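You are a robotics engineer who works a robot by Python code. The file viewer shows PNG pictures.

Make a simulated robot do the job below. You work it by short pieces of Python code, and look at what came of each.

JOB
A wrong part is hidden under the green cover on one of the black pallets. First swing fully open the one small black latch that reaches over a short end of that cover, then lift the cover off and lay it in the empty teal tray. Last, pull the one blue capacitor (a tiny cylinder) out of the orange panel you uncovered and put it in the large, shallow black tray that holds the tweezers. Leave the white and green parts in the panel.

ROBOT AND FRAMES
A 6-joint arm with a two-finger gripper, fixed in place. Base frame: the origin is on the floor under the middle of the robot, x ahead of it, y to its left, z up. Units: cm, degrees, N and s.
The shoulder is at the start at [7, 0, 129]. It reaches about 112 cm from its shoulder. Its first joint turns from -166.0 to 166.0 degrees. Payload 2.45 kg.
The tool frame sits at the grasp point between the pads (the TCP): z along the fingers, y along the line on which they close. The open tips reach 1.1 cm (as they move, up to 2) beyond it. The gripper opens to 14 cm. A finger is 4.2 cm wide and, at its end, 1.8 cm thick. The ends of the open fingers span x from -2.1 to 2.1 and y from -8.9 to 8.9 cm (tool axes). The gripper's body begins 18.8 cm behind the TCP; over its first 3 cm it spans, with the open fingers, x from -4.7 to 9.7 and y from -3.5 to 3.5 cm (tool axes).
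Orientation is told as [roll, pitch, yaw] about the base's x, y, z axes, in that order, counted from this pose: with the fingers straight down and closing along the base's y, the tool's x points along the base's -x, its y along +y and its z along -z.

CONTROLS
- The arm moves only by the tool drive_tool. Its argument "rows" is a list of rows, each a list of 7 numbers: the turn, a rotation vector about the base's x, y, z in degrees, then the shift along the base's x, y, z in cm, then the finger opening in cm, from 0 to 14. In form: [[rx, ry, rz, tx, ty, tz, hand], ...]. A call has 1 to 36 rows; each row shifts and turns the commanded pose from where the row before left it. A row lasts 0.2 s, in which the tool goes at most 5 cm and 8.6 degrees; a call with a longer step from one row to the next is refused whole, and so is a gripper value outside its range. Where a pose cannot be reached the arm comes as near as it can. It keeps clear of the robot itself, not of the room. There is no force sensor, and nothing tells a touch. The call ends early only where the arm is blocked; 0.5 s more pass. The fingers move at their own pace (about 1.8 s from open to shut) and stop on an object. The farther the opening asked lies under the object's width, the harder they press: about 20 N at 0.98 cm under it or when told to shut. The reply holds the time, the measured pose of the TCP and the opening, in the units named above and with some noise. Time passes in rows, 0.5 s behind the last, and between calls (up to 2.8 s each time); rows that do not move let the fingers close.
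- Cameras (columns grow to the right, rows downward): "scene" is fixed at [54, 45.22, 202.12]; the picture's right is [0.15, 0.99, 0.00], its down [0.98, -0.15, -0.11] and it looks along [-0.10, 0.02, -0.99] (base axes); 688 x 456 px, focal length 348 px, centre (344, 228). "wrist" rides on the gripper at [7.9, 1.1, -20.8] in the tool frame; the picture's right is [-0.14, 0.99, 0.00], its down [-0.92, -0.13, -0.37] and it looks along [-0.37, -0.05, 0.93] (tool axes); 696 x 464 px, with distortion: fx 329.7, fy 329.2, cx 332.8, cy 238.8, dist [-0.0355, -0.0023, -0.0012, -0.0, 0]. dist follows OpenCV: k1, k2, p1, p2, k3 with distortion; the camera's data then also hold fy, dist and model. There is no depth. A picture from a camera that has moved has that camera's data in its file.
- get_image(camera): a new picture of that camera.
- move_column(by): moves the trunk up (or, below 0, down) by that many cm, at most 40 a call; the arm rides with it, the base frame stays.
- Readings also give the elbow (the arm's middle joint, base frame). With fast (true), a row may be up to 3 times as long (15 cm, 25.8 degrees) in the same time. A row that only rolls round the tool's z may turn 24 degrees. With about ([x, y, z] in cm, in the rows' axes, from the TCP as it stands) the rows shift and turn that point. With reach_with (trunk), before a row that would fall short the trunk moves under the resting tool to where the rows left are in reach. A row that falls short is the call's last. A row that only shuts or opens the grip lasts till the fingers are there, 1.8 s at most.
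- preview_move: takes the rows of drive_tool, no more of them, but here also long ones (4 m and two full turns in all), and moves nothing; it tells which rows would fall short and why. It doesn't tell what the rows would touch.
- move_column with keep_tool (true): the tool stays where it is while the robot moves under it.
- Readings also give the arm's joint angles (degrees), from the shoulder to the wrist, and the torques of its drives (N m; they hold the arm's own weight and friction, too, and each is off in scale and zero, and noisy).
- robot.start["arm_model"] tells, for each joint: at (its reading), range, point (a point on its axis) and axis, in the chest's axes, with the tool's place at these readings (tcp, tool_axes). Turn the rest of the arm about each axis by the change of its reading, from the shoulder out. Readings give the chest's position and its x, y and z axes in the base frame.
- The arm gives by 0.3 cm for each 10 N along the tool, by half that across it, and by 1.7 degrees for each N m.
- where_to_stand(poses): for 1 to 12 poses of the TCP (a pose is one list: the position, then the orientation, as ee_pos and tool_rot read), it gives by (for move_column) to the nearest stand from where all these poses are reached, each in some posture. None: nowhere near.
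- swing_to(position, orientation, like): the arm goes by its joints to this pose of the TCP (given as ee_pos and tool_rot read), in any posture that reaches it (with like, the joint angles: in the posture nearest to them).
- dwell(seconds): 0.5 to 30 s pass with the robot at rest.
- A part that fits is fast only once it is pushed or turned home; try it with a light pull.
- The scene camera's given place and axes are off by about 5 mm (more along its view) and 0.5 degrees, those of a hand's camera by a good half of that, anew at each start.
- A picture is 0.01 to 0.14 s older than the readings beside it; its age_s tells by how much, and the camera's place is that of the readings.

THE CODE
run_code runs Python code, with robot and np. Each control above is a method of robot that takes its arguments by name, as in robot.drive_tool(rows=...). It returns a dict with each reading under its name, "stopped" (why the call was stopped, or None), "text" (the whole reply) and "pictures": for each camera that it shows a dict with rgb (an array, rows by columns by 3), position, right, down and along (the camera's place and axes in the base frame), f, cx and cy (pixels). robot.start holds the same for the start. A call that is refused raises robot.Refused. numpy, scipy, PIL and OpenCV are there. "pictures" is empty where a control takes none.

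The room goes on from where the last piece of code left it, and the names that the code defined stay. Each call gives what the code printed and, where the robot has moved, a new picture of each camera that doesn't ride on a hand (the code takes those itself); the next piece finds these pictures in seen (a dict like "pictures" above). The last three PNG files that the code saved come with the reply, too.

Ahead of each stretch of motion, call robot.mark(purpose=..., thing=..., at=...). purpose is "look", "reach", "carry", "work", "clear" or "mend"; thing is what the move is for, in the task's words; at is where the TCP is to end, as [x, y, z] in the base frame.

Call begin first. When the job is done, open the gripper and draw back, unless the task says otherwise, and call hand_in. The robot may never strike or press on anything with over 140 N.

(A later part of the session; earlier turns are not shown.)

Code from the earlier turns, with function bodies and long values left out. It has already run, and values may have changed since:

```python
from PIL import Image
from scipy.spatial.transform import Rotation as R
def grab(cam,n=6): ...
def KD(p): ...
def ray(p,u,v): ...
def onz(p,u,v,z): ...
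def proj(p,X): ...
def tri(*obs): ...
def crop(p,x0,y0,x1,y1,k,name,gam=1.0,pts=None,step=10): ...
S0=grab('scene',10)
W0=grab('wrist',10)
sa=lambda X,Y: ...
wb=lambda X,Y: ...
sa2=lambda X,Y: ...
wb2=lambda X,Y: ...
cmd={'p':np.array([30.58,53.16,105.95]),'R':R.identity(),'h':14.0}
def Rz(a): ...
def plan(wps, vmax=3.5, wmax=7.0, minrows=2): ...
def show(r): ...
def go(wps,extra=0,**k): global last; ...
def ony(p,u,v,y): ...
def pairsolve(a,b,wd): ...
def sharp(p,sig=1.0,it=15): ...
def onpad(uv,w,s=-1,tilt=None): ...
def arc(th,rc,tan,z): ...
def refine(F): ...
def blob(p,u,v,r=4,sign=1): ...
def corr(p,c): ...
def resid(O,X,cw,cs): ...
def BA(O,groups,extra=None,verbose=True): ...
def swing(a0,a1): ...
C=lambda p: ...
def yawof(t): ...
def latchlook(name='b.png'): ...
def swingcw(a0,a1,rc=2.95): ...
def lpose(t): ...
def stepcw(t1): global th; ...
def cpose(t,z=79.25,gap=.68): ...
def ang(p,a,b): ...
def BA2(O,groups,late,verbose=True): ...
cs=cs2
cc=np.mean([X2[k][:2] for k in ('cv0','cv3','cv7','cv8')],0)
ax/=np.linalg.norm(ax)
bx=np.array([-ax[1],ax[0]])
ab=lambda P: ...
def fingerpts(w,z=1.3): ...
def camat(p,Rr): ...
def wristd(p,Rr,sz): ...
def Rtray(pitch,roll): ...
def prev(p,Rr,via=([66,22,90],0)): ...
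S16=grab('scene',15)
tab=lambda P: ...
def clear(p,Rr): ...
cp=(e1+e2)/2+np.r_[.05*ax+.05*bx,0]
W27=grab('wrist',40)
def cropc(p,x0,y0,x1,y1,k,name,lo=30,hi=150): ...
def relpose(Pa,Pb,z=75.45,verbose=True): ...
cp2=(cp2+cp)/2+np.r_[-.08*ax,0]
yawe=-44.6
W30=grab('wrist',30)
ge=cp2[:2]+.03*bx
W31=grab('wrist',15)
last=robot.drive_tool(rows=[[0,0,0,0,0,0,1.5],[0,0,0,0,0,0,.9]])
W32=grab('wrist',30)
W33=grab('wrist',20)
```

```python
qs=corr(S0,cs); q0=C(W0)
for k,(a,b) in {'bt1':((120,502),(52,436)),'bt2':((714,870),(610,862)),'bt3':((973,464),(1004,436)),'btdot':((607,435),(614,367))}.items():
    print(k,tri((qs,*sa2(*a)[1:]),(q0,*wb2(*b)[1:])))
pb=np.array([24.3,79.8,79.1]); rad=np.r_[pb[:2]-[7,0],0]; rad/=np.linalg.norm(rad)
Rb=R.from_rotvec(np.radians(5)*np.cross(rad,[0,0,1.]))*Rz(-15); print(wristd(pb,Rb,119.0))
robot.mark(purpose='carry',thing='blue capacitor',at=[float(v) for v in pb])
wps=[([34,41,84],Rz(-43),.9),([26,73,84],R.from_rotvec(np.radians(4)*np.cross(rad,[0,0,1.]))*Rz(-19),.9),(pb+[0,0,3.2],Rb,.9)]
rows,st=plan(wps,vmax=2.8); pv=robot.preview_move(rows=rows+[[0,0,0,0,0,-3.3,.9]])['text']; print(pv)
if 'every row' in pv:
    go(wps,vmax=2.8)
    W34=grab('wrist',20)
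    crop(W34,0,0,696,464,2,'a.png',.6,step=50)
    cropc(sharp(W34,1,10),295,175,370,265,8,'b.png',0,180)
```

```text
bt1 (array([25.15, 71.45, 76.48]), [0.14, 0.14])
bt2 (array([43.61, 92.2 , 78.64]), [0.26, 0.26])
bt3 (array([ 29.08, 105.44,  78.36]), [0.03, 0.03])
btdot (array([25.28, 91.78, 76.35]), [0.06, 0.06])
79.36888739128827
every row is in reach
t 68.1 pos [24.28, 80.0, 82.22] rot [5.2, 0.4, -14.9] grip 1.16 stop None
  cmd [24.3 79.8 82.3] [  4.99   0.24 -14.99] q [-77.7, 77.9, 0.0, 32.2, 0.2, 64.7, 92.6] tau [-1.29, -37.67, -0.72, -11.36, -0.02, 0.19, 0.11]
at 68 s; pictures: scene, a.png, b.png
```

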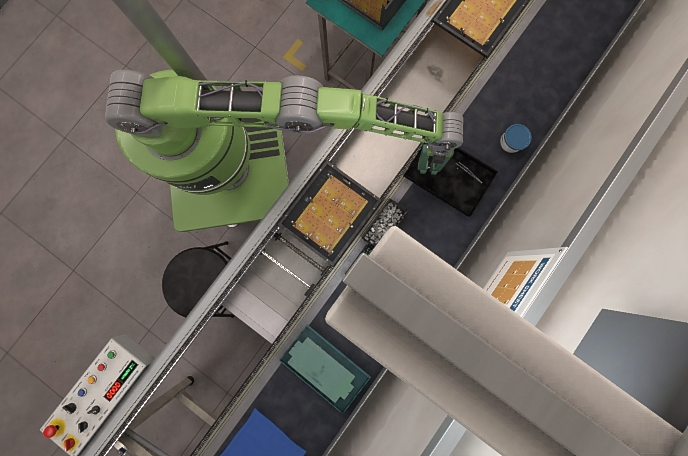

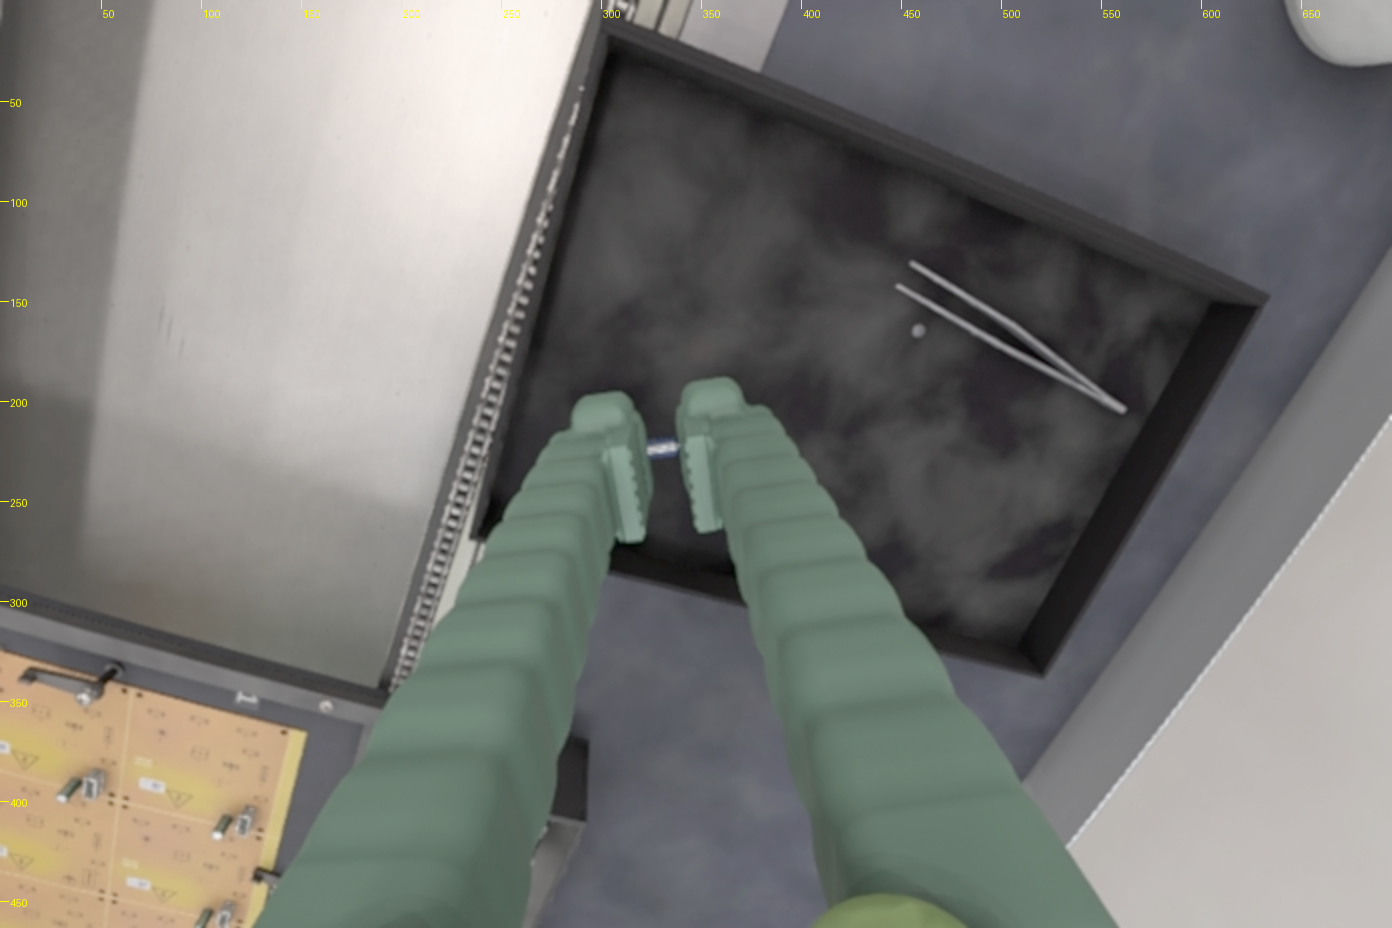

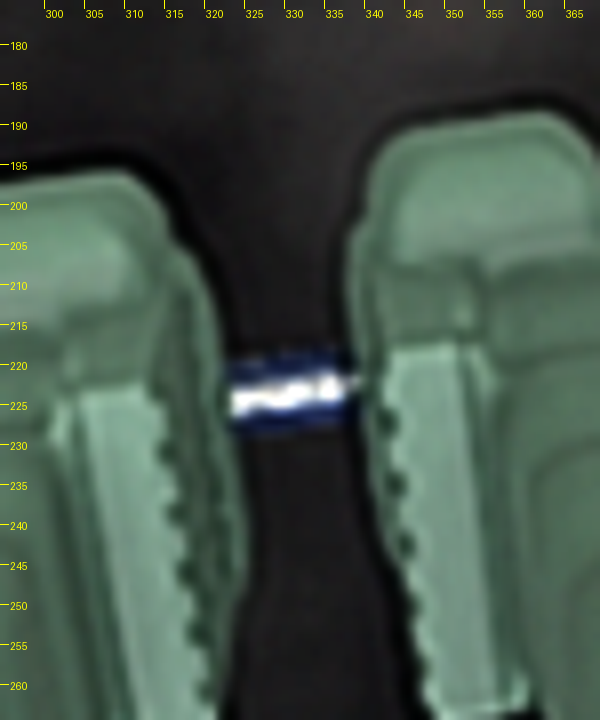

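```python
q=C(W34)
d=tri((q,459,165),(q0,*wb2(614,367)[1:]),(qs,*sa2(607,435)[1:])); c1=tri((q,605.5,152),(q0,672.5,110.5)); print(d,c1)
zf=float(np.clip((d[0][2]-.15+c1[0][2])/2,76.0,76.7)); print('floor',zf)
pb=np.array([24.3,79.8,zf+2.5+.3])
go([(pb,Rb,.9)],vmax=1.0)
W35=grab('wrist',10)
cropc(sharp(W35,1,10),270,160,400,290,7,'b.png',0,160)
```

```text
(array([25.34, 91.65, 76.63]), [0.07, 0.1, 0.08]) (array([ 29.25, 103.74,  77.33]), [0.07, 0.07])
floor 76.7
t 69.4 pos [24.34, 79.91, 79.63] rot [5.1, 0.5, -14.9] grip 1.16 stop None
  cmd [24.3 79.8 79.5] [  4.99   0.24 -14.99] q [-77.7, 80.4, 0.0, 31.2, 0.3, 63.3, 92.5] tau [-0.48, -39.8, -0.77, -10.93, -0.01, 0.11, 0.1]
at 69 s; pictures: scene, b.png
```

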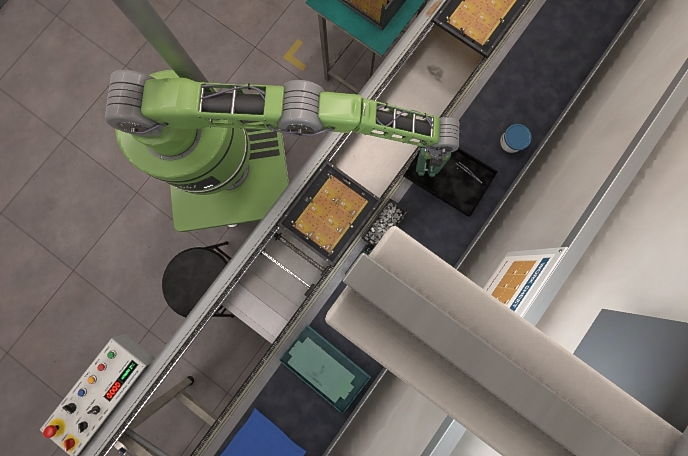

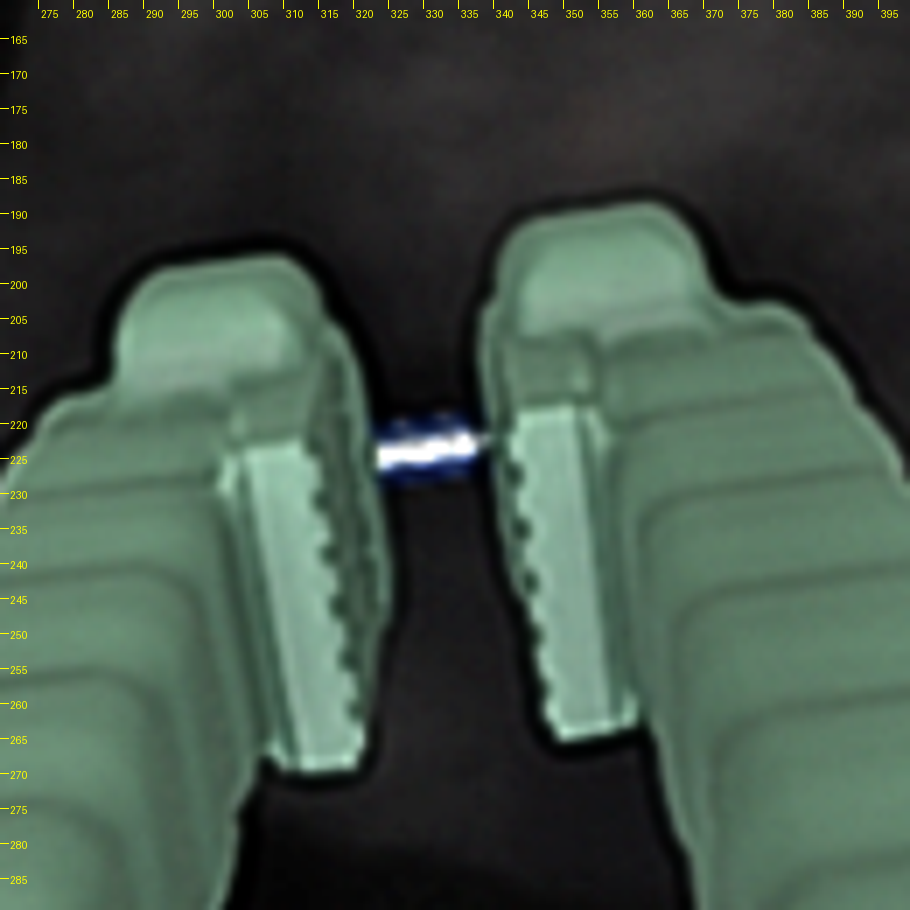

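```python
pb=pb-[0,0,.35]
go([(pb,Rb,.9)],vmax=1.0)
robot.mark(purpose='clear',thing='blue capacitor',at=[22.5,76,92])
last=robot.drive_tool(rows=[[0,0,0,0,0,0,3.0]]); cmd['h']=3.0; show(last)
W36=grab('wrist',10)
cropc(sharp(W36,1,10),270,160,400,290,6,'b.png',0,160)
```

```text
t 70.2 pos [24.39, 79.82, 79.1] rot [5.1, 0.5, -14.9] grip 1.16 stop None
  cmd [24.3  79.8  79.15] [  4.99   0.24 -14.99] q [-77.6, 80.8, 0.0, 30.9, 0.3, 63.2, 92.5] tau [-1.06, -39.97, -1.01, -10.95, -0.12, 0.08, 0.13]
t 70.9 pos [24.43, 79.82, 79.29] rot [5.1, 0.5, -14.9] grip 3.01 stop None
  cmd [24.3  79.8  79.15] [  4.99   0.24 -14.99] q [-77.6, 80.8, 0.0, 30.8, 0.3, 63.3, 92.5] tau [-0.56, -39.13, -0.99, -11.02, -0.04, 0.03, 0.1]
at 71 s; pictures: scene, b.png
```

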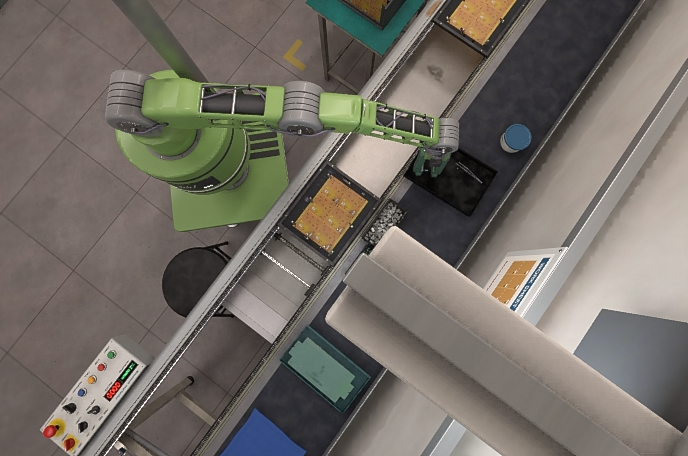

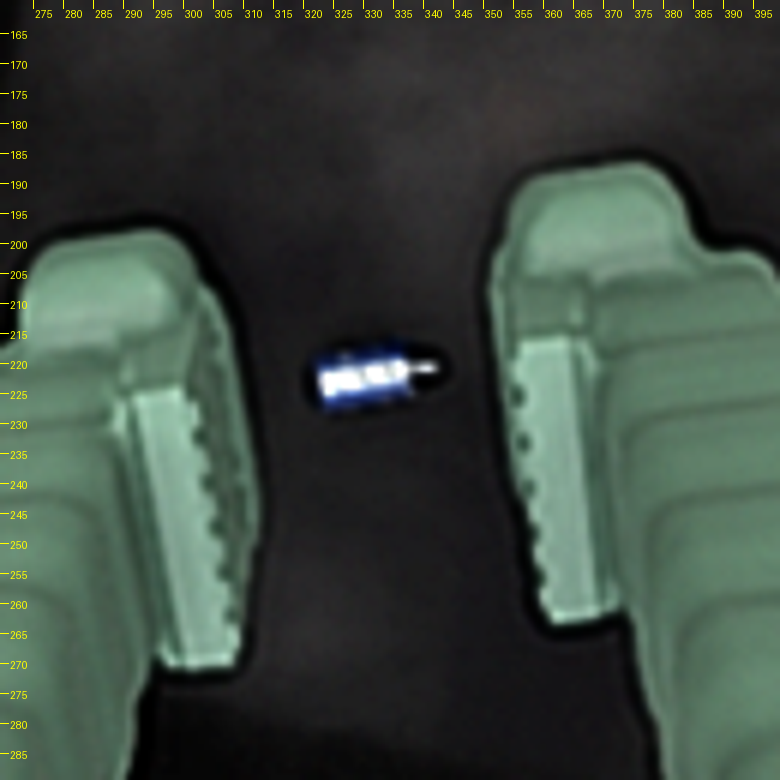

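```python
robot.mark(purpose='clear',thing='blue capacitor',at=[27,65,99])
go([(pb+[0,-.5,6],Rb,3.0),([27,65,99],Rz(-15),14.0)],vmax=2.8)
W37=grab('wrist',20);S37=grab('scene',15)
crop(W37,0,0,696,464,2,'a.png',.7,step=50)
u,v=proj(C(W37),np.r_[cc-3*bx,75.5])[0].astype(int);print(u,v)
crop(sharp(W37,1,6),max(u-110,0),max(v-125,0),min(u+110,696),min(v+95,464),5,'b.png',.8,step=20)
diff=np.abs(S37['rgb'].astype(int)-S0['rgb']).max(2); Image.fromarray(np.hstack([S37['rgb'],np.repeat(np.clip(diff*3,0,255).astype(np.uint8)[...,None],3,2)])).save('c.png')
```

```text
t 73.6 pos [27.08, 64.91, 99.06] rot [0.1, -0.1, -14.8] grip 13.95 stop None
  cmd [27. 65. 99.] [  0.   0. -15.] q [-72.9, 44.7, 0.0, 73.3, -0.1, 61.9, 87.8] tau [-0.54, -31.94, -0.78, -10.59, -0.13, 0.23, 0.12]
211 278
at 74 s; pictures: scene, a.png, b.png, c.png
```

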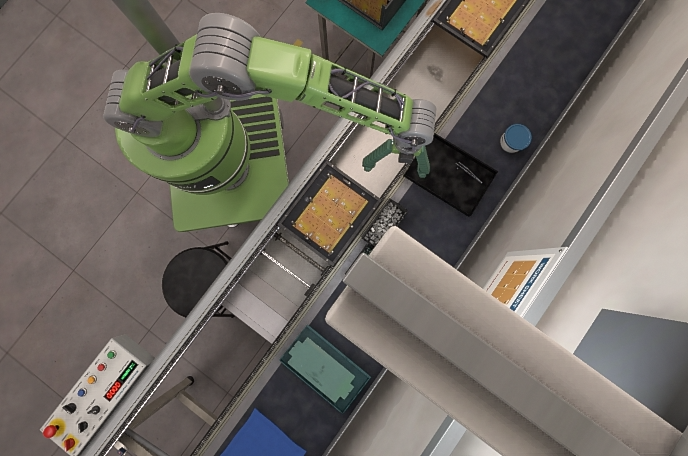

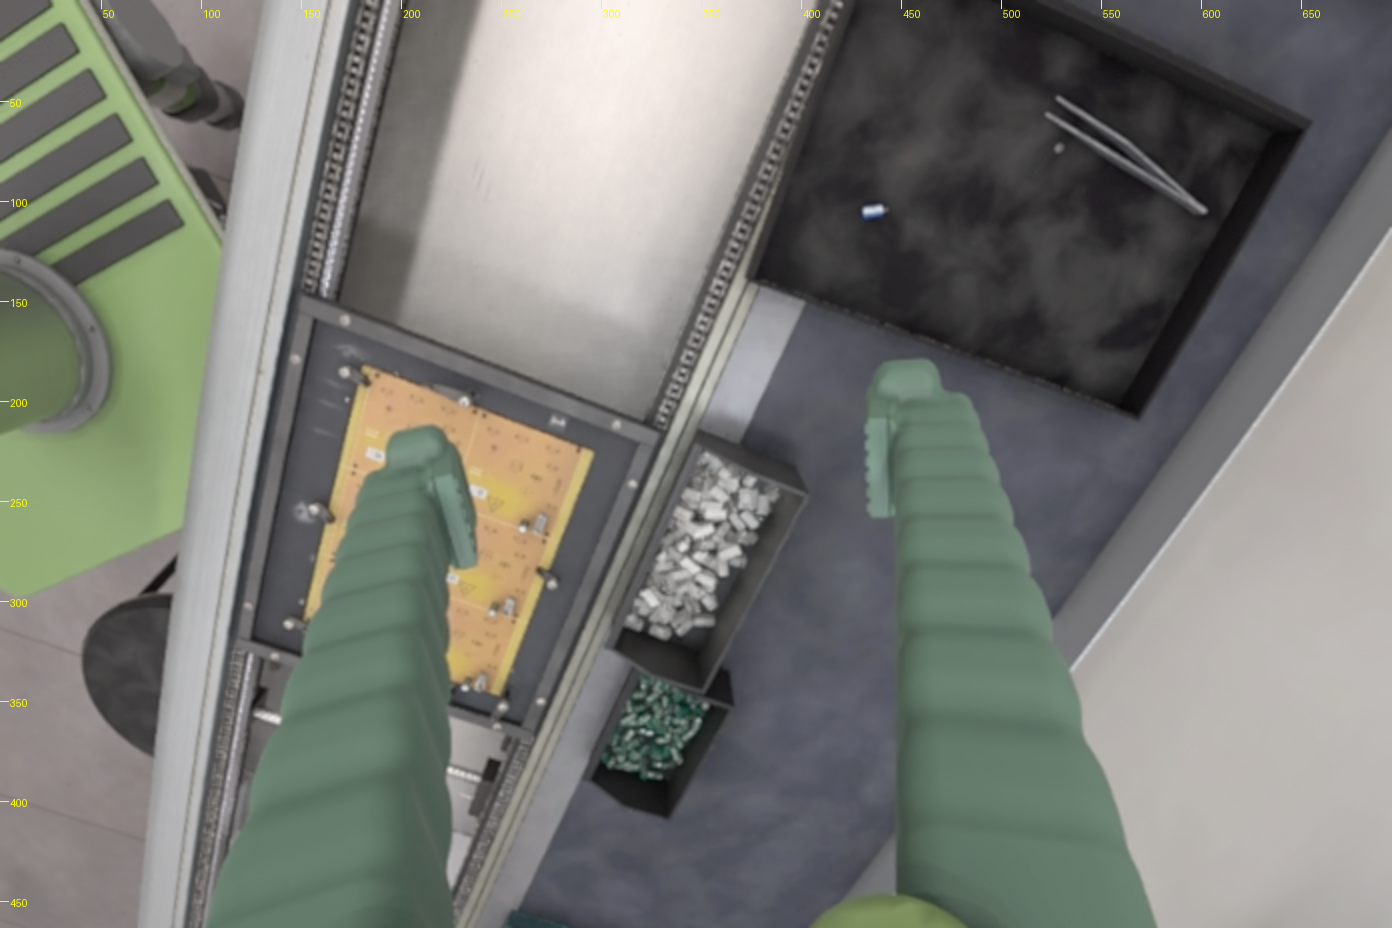

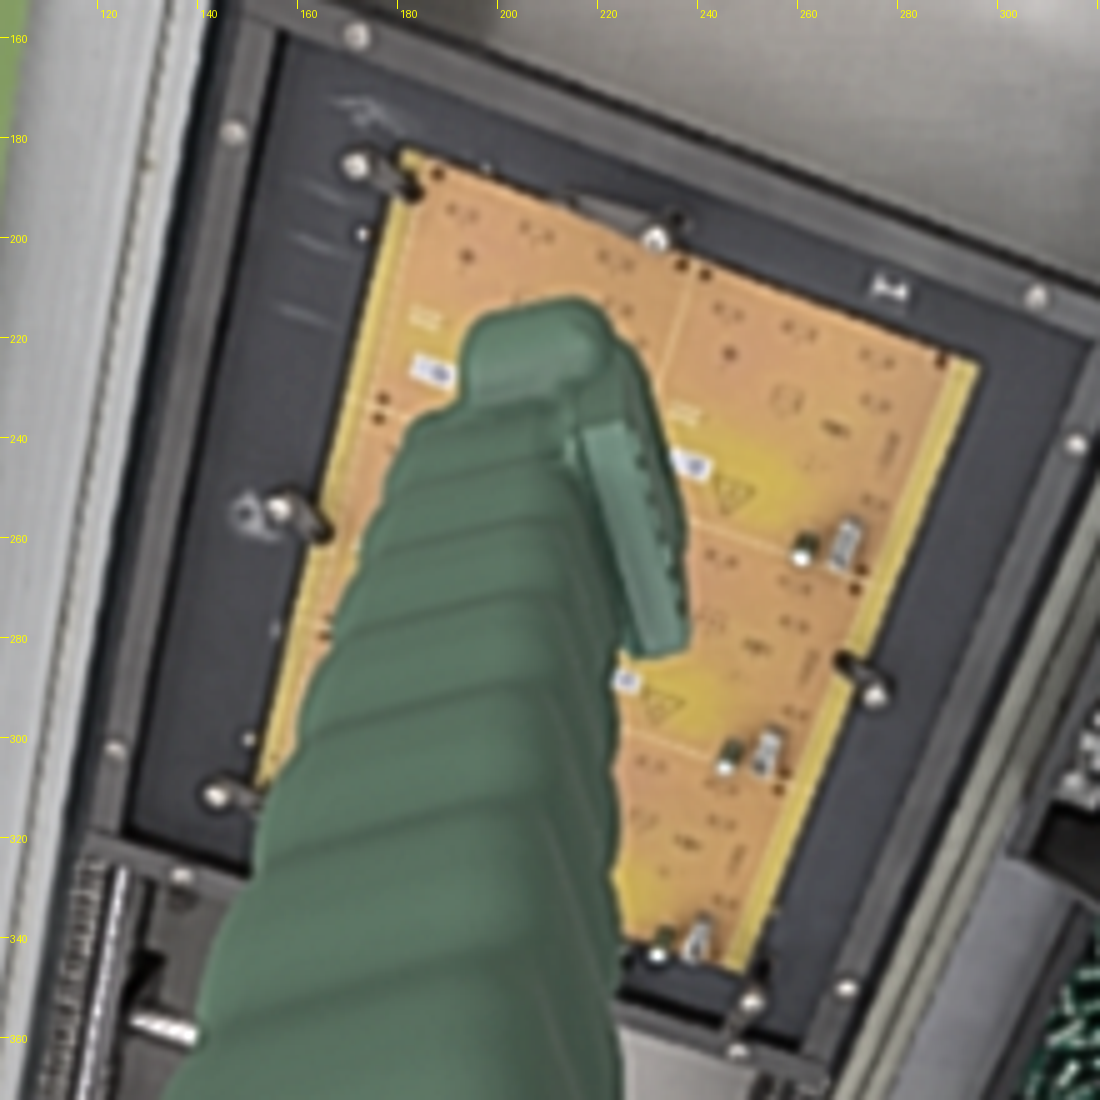

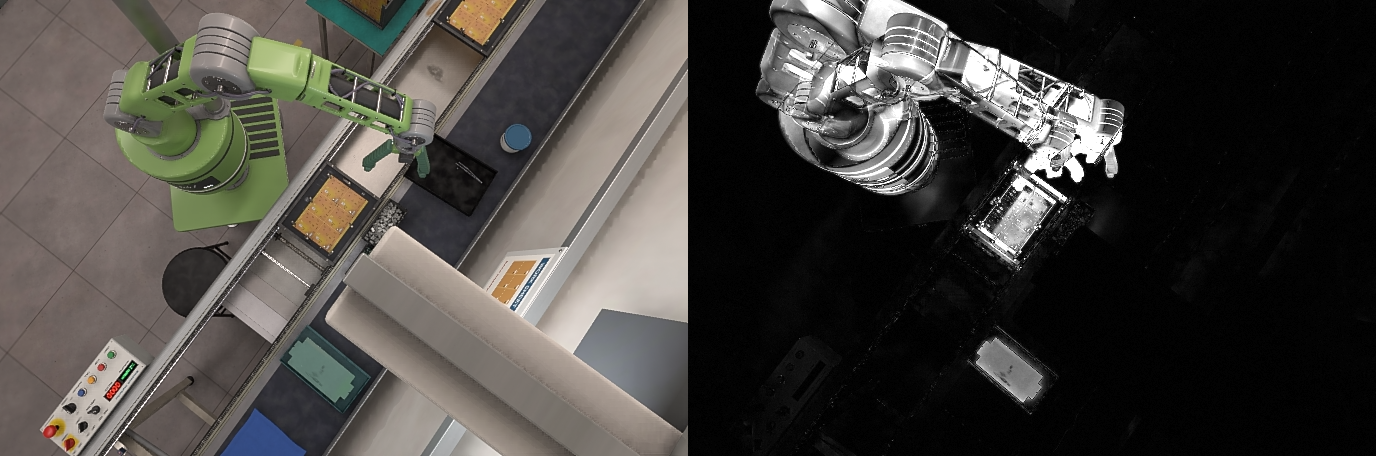

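```python
a=Image.fromarray(S16['rgb'][160:265,275:385]).resize((660,630),Image.BICUBIC); b=Image.fromarray(S37['rgb'][160:265,275:385]).resize((660,630),Image.BICUBIC)
im=Image.new('RGB',(1320,630)); im.paste(a,(0,0)); im.paste(b,(660,0)); im.save('a.png')
```

```text
at 74 s; pictures: a.png
```

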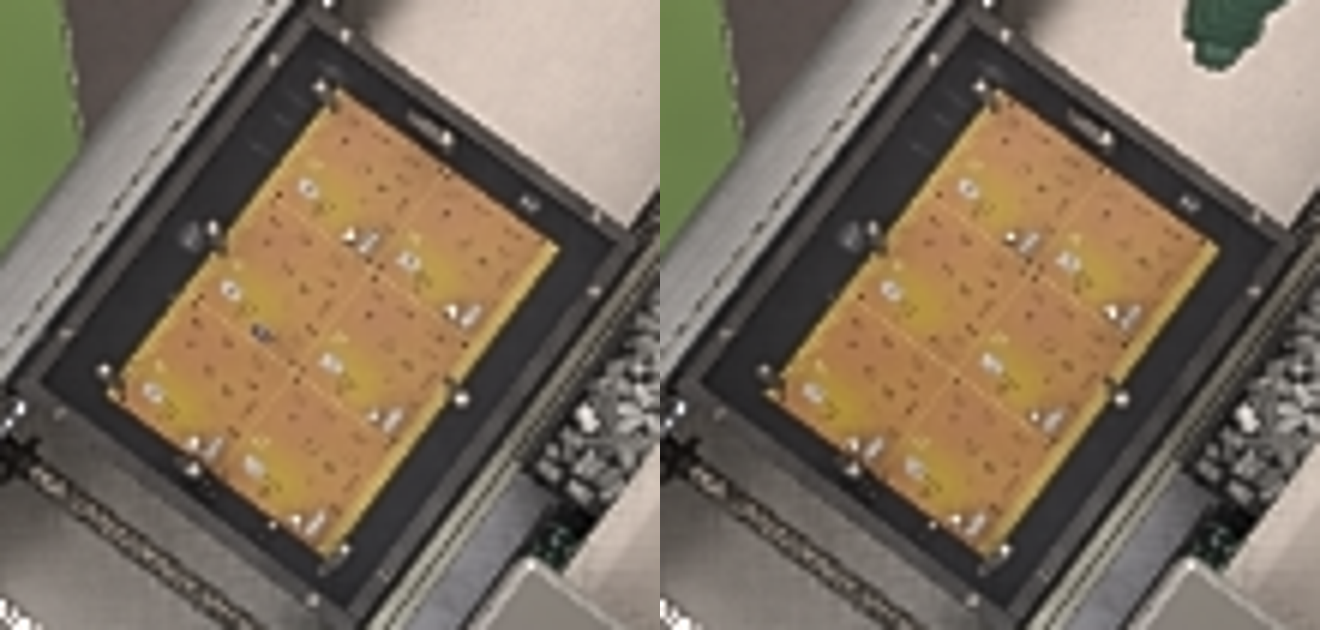

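Request:
hand_in()

```text
Handed in.
```

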